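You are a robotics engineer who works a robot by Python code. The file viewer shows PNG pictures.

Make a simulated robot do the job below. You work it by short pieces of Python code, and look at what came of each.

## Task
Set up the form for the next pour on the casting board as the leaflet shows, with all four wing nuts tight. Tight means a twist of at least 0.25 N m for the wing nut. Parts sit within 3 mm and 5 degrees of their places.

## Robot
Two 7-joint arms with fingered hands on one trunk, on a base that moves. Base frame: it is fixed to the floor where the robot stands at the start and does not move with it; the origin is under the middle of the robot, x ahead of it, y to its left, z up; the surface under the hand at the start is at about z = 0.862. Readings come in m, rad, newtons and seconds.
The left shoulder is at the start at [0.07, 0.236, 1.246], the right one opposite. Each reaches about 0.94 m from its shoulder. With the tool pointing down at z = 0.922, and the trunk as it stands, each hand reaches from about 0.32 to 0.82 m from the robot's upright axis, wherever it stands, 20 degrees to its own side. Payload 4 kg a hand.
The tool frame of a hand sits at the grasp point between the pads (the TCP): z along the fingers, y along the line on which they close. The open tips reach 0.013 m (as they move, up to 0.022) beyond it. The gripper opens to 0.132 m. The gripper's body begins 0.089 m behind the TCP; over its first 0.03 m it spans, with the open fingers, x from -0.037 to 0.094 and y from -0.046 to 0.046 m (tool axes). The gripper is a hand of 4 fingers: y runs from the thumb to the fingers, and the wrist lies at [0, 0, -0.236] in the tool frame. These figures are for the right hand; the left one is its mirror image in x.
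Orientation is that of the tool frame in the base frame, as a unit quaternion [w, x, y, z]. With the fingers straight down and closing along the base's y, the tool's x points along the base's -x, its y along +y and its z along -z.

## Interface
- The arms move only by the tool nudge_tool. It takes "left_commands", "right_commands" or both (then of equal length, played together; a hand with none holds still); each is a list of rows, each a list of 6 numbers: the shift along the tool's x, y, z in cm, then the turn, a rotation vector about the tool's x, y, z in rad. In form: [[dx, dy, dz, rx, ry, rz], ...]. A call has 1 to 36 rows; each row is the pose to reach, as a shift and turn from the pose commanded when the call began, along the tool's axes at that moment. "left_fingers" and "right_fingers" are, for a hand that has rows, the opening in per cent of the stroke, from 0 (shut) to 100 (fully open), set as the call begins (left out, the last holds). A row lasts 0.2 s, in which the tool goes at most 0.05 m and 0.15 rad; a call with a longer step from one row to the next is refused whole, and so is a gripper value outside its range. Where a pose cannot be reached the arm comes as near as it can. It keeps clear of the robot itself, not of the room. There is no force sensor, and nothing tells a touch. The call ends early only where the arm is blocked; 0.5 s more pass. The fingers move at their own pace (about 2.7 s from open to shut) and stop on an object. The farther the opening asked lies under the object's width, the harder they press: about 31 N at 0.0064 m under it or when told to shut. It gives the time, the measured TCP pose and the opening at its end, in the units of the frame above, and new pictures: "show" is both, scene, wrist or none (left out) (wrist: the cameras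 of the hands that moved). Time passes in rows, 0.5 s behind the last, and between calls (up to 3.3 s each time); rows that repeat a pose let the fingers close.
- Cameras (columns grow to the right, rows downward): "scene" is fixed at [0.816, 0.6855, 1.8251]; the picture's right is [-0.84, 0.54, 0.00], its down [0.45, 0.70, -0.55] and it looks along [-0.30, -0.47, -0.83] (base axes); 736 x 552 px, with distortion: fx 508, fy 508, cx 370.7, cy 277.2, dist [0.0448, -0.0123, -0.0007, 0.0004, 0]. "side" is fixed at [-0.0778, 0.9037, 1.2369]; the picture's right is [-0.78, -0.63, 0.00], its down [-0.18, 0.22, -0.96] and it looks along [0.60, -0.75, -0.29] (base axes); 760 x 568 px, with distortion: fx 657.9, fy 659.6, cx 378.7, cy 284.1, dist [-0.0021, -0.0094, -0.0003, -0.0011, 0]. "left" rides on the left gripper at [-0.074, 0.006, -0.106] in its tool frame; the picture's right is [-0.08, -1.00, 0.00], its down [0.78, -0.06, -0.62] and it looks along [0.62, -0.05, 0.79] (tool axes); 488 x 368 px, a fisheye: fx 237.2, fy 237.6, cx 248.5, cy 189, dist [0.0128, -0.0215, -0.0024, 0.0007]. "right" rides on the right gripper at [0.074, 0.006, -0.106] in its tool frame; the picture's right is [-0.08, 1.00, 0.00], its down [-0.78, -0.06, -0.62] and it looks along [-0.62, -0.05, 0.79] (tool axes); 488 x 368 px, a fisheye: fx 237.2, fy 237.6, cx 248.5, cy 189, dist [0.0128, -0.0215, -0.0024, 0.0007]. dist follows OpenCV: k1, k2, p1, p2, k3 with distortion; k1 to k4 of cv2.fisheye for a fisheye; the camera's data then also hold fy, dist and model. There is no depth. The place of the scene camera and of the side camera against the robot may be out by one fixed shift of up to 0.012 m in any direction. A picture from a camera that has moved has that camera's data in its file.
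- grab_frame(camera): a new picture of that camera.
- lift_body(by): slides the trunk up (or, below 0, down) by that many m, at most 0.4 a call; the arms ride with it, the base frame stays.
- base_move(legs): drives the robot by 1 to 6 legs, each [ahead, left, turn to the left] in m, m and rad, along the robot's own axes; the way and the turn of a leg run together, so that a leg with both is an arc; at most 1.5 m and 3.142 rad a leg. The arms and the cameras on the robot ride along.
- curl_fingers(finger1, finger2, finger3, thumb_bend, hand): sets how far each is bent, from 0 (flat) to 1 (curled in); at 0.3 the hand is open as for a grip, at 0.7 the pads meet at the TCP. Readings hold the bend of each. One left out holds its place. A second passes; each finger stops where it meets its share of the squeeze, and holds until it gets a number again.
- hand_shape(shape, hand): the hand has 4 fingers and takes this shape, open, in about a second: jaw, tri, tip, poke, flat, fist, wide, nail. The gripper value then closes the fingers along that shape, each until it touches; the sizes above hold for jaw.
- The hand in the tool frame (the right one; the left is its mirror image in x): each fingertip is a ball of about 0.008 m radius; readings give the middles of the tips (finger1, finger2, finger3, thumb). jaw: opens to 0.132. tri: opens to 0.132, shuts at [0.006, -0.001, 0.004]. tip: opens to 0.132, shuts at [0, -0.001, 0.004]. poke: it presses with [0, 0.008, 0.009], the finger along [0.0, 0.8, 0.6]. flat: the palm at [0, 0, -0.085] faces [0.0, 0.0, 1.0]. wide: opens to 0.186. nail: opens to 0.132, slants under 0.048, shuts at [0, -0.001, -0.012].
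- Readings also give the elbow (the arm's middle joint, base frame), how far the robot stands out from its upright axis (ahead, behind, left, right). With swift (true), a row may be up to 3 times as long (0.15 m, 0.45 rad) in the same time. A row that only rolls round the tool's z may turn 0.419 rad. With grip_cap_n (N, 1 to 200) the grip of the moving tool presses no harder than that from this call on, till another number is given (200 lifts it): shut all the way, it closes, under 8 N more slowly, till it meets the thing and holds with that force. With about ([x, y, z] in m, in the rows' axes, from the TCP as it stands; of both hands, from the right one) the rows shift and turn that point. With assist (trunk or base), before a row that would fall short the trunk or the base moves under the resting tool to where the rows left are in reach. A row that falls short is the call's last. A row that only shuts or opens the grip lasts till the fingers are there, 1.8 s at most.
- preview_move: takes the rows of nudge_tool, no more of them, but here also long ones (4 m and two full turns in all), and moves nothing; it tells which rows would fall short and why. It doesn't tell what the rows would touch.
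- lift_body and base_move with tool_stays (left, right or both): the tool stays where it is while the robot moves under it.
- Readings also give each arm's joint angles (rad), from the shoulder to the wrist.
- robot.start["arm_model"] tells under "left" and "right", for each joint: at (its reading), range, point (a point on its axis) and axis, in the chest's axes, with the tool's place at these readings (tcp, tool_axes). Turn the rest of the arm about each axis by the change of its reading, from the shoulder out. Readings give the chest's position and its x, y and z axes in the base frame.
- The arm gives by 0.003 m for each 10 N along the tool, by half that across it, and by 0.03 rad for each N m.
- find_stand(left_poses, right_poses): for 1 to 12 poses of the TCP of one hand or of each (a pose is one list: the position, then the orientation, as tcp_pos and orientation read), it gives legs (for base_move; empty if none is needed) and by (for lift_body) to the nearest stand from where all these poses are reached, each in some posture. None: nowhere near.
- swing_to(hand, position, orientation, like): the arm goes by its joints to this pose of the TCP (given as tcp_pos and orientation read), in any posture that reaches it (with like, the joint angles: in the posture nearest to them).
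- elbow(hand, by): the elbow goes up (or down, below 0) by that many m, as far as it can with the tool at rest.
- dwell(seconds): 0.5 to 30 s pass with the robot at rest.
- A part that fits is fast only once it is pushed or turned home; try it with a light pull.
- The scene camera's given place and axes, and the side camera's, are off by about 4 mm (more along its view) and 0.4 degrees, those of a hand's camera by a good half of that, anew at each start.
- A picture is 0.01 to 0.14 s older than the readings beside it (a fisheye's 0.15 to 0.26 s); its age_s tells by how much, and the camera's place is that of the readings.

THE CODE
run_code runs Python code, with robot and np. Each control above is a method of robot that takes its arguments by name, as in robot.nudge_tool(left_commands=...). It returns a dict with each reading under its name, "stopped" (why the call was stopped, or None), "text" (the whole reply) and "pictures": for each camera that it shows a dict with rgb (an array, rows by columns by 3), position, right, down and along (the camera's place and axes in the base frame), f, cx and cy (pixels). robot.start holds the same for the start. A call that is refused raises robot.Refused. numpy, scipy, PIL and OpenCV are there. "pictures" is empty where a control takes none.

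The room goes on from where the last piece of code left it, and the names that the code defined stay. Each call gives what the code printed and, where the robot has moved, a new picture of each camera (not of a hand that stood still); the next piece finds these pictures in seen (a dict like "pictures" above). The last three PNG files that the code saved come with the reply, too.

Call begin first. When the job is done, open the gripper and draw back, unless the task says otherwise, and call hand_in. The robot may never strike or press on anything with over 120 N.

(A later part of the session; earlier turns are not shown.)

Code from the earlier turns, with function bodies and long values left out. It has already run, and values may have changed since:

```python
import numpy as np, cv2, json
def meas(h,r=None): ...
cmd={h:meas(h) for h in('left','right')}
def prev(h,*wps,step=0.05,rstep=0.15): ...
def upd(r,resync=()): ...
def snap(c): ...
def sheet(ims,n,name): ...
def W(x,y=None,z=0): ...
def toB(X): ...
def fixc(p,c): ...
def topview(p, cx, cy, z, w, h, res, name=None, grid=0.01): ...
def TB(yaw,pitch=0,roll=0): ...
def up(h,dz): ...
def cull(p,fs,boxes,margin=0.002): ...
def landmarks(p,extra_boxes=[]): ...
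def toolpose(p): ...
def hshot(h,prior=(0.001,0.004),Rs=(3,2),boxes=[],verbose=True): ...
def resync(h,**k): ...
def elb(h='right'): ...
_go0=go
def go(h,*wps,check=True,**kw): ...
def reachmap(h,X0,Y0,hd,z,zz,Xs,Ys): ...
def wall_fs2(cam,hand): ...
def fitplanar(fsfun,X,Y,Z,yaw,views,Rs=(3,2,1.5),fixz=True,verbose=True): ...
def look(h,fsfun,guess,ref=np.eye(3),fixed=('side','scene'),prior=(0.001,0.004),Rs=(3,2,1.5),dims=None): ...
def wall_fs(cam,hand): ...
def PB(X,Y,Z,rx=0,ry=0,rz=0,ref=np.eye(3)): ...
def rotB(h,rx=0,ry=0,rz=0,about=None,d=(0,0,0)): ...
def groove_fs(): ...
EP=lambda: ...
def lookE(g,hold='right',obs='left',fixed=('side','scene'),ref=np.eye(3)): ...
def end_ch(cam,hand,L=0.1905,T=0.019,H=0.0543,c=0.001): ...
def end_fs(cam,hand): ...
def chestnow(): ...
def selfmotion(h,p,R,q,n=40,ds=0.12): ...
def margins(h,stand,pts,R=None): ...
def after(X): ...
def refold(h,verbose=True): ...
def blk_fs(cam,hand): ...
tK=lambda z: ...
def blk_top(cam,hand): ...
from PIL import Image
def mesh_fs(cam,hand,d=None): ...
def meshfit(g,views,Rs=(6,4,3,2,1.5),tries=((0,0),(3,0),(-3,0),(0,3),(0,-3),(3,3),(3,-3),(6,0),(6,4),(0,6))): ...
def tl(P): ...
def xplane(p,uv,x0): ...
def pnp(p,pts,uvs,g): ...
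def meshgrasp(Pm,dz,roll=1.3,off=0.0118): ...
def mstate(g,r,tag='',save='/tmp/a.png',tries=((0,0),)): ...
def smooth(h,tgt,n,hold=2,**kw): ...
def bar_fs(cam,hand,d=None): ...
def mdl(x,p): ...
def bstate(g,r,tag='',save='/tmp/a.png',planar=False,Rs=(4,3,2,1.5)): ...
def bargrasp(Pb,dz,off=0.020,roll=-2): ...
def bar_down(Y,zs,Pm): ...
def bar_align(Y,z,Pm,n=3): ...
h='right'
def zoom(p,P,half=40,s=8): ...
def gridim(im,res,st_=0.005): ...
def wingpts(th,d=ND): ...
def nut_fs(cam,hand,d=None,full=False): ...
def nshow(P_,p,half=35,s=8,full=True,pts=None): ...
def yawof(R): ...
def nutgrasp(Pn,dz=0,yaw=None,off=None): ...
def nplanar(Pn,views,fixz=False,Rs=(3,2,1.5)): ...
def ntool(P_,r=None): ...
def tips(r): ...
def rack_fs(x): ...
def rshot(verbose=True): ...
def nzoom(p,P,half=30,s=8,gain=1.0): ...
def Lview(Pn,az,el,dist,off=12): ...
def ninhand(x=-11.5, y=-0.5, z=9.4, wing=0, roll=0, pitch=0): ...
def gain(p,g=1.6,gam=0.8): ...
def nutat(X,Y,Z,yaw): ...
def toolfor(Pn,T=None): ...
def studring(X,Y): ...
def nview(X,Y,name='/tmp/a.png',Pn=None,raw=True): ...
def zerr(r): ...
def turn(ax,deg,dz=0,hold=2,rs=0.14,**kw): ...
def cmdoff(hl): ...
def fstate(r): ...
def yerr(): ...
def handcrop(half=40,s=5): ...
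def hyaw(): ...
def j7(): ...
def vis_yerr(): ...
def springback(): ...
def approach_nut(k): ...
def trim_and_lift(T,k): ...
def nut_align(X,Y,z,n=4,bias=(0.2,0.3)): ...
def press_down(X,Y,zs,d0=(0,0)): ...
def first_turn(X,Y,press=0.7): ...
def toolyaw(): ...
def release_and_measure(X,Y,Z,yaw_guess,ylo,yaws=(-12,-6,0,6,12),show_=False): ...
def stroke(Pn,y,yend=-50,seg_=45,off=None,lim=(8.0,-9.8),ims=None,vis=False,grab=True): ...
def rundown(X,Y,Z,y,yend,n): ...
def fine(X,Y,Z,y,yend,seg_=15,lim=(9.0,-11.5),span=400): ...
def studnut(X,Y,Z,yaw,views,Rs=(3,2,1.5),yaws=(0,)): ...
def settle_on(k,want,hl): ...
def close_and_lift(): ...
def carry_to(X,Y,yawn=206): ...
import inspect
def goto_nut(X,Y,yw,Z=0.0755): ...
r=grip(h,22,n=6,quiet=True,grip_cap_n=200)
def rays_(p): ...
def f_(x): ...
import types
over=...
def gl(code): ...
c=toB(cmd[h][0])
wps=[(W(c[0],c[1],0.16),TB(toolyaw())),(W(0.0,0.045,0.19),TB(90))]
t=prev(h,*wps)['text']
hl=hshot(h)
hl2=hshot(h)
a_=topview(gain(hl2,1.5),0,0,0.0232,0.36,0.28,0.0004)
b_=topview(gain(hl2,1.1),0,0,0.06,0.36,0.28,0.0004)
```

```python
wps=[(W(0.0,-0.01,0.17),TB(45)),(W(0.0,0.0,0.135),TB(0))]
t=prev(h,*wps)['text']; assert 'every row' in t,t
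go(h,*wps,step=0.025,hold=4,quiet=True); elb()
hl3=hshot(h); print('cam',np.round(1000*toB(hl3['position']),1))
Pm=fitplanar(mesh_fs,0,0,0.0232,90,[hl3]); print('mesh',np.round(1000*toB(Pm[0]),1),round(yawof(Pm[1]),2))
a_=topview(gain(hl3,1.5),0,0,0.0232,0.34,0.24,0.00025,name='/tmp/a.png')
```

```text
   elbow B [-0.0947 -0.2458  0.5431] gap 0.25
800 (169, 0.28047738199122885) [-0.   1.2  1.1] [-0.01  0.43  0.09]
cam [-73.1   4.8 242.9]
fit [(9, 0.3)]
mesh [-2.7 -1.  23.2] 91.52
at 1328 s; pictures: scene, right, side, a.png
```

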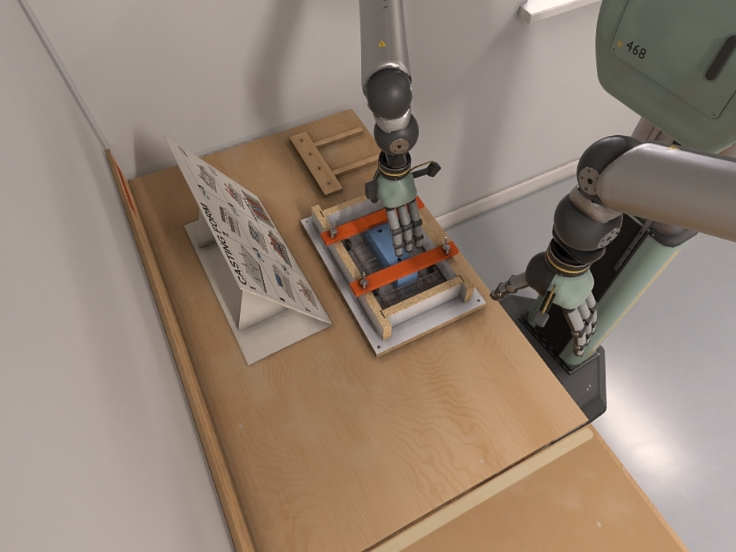

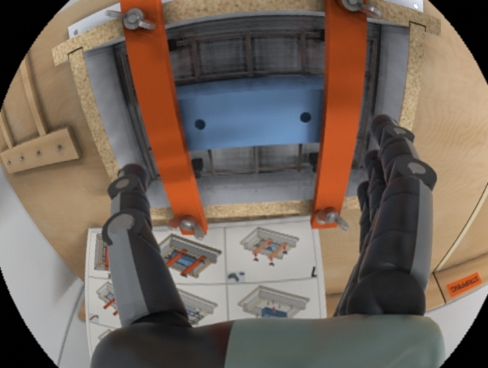

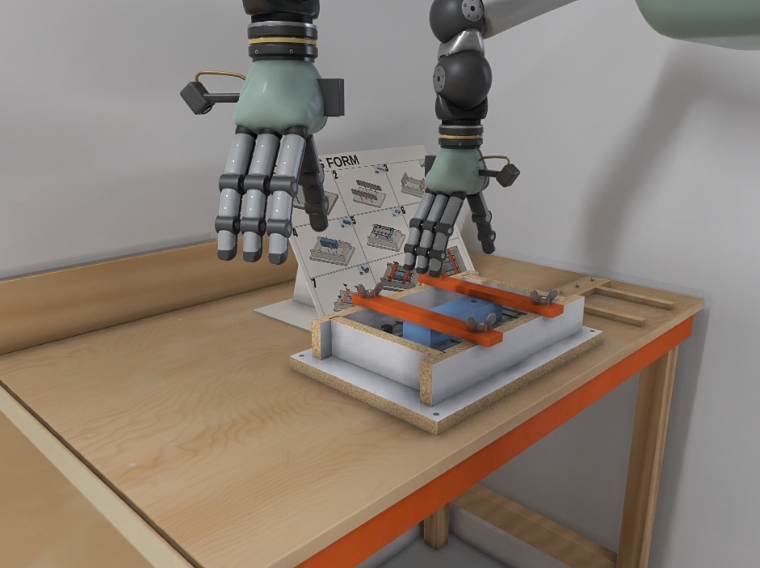

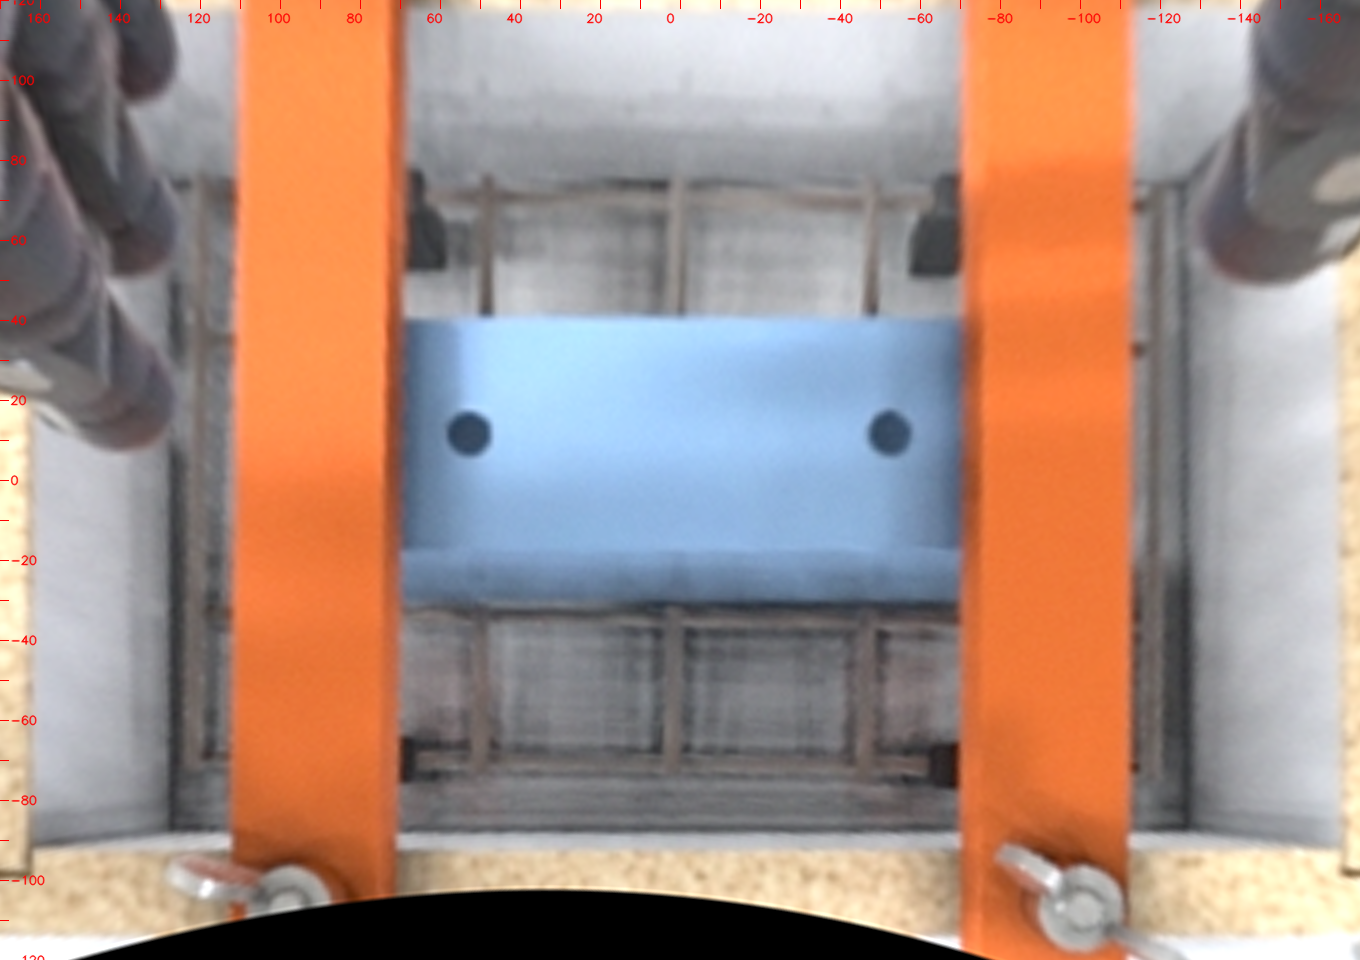

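```python
wps=[(W(0.0,0.0,0.22),TB(5)),(W(-0.12,-0.13,0.26),TB(30))]
t=prev(h,*wps)['text']; print(t.split('\n')[0]); assert 'every row' in t,t
r=go(h,*wps,f=100,step=0.025,hold=4); elb()
r=robot.dwell(seconds=3); print(r['left_gripper_width'],r['right_gripper_width'])
sc_=fixc(snap('scene'),'scene'); sd=fixc(snap('side'),'side')
a_=np.array(Image.fromarray(sc_['rgb'][100:380,150:520]).resize((1110,840),Image.LANCZOS))
b_=np.array(Image.fromarray(sd['rgb'][180:460,270:640]).resize((1110,840),Image.LANCZOS))
Image.fromarray(a_).save('/tmp/a.png'); Image.fromarray(b_).save('/tmp/b.png')
s0=robot.start['pictures']['scene']['rgb']; Image.fromarray(np.hstack([s0,sc_['rgb']])).save('/tmp/c.png')
```

```text
every row is in reach
t=1332.4 right: p=[0.2774 0.0241 1.1278] err_mm=[-1.4  1.8 -1.1] rot_err=[-0.11 -0.02 -0.01] w=0.132 elbow=[0.1174, -0.2081, 1.471] q=[1.944, 1.382, -2.012, 2.491, -1.475, -0.019, 0.656] chestz=1.4506
   elbow B [-0.2581 -0.3751  0.6021] gap 0.121
0.132 0.132
at 1335 s; pictures: scene, right, side, a.png, b.png, c.png
```

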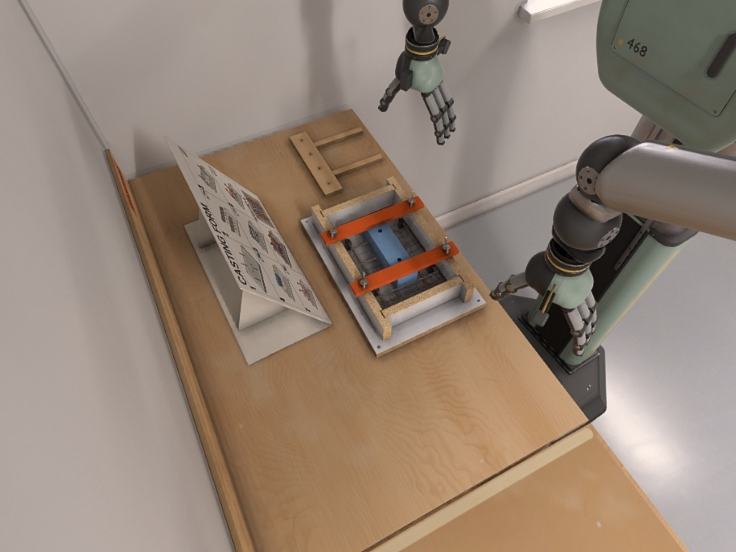

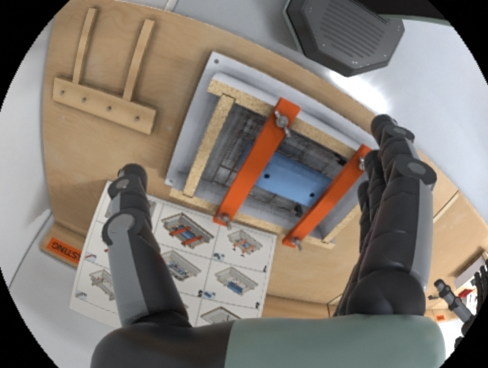

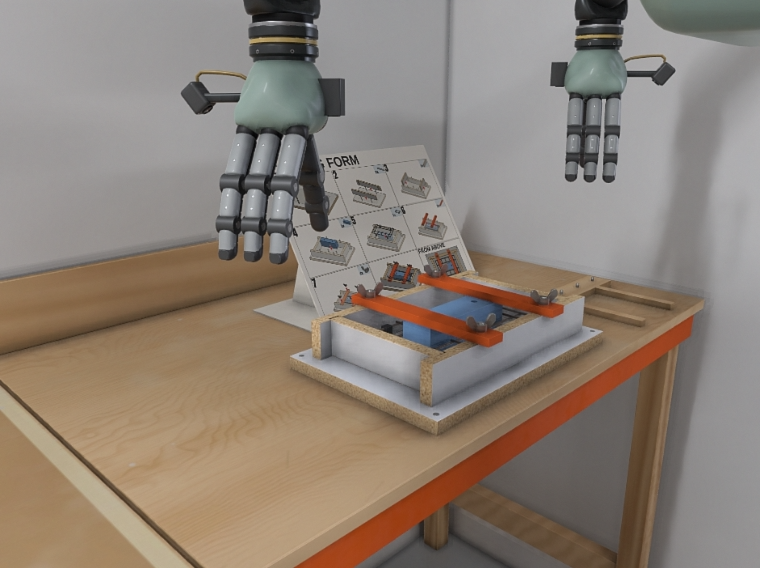

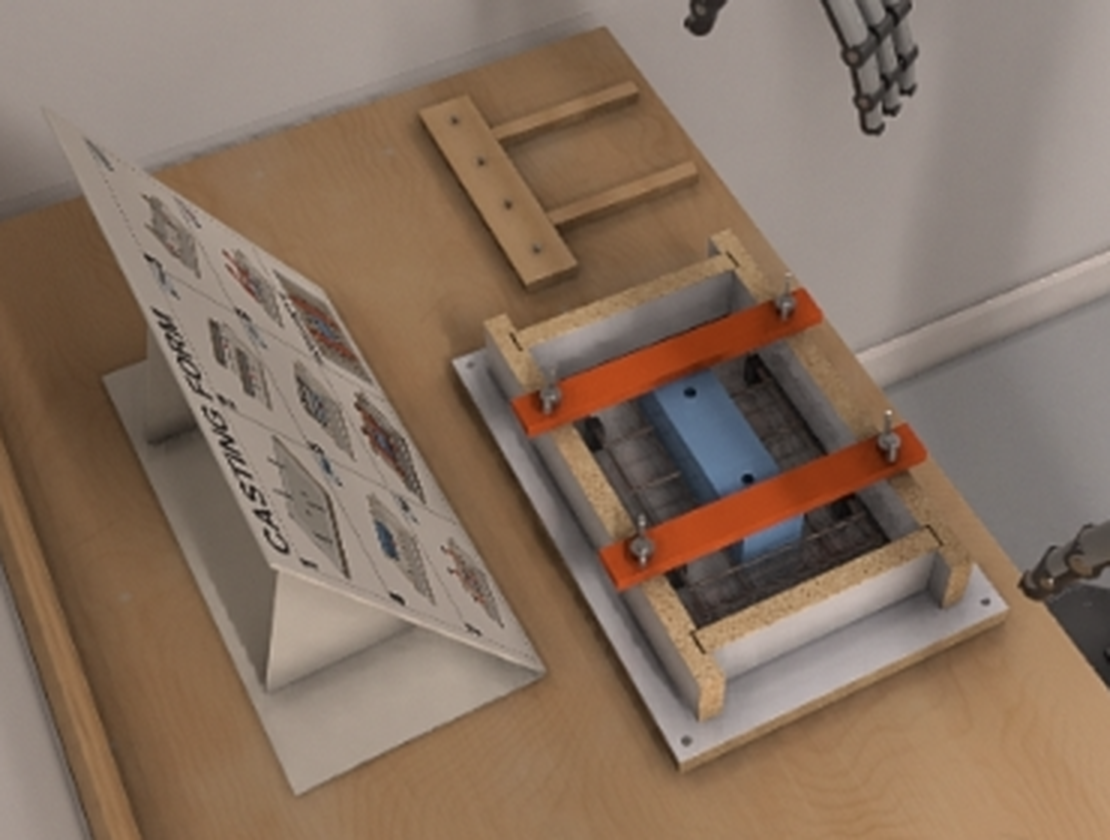

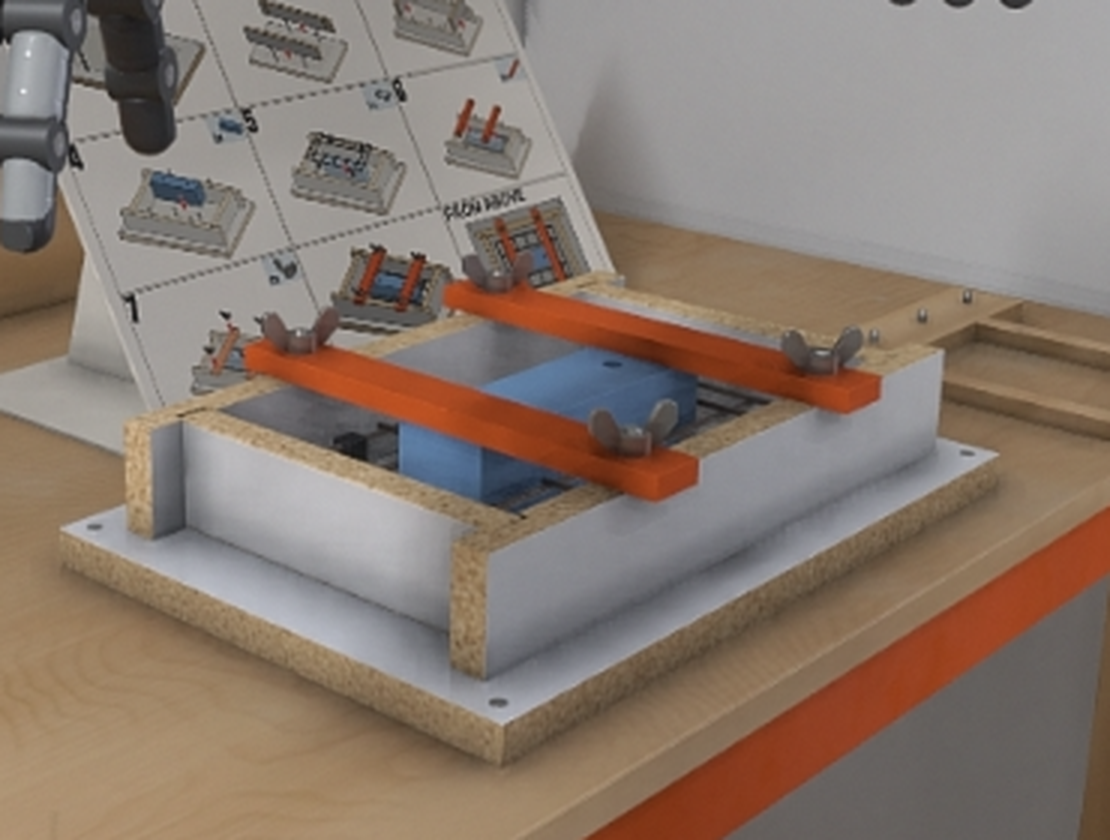

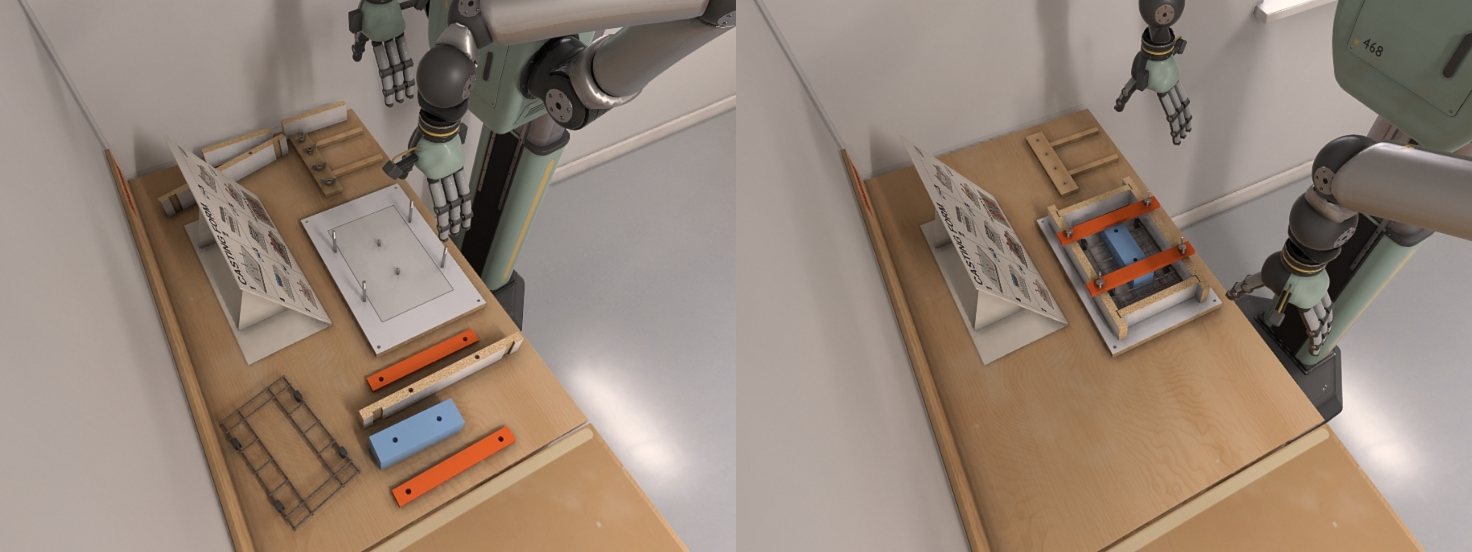

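Request:
hand_in()

```text
Handed in.
```

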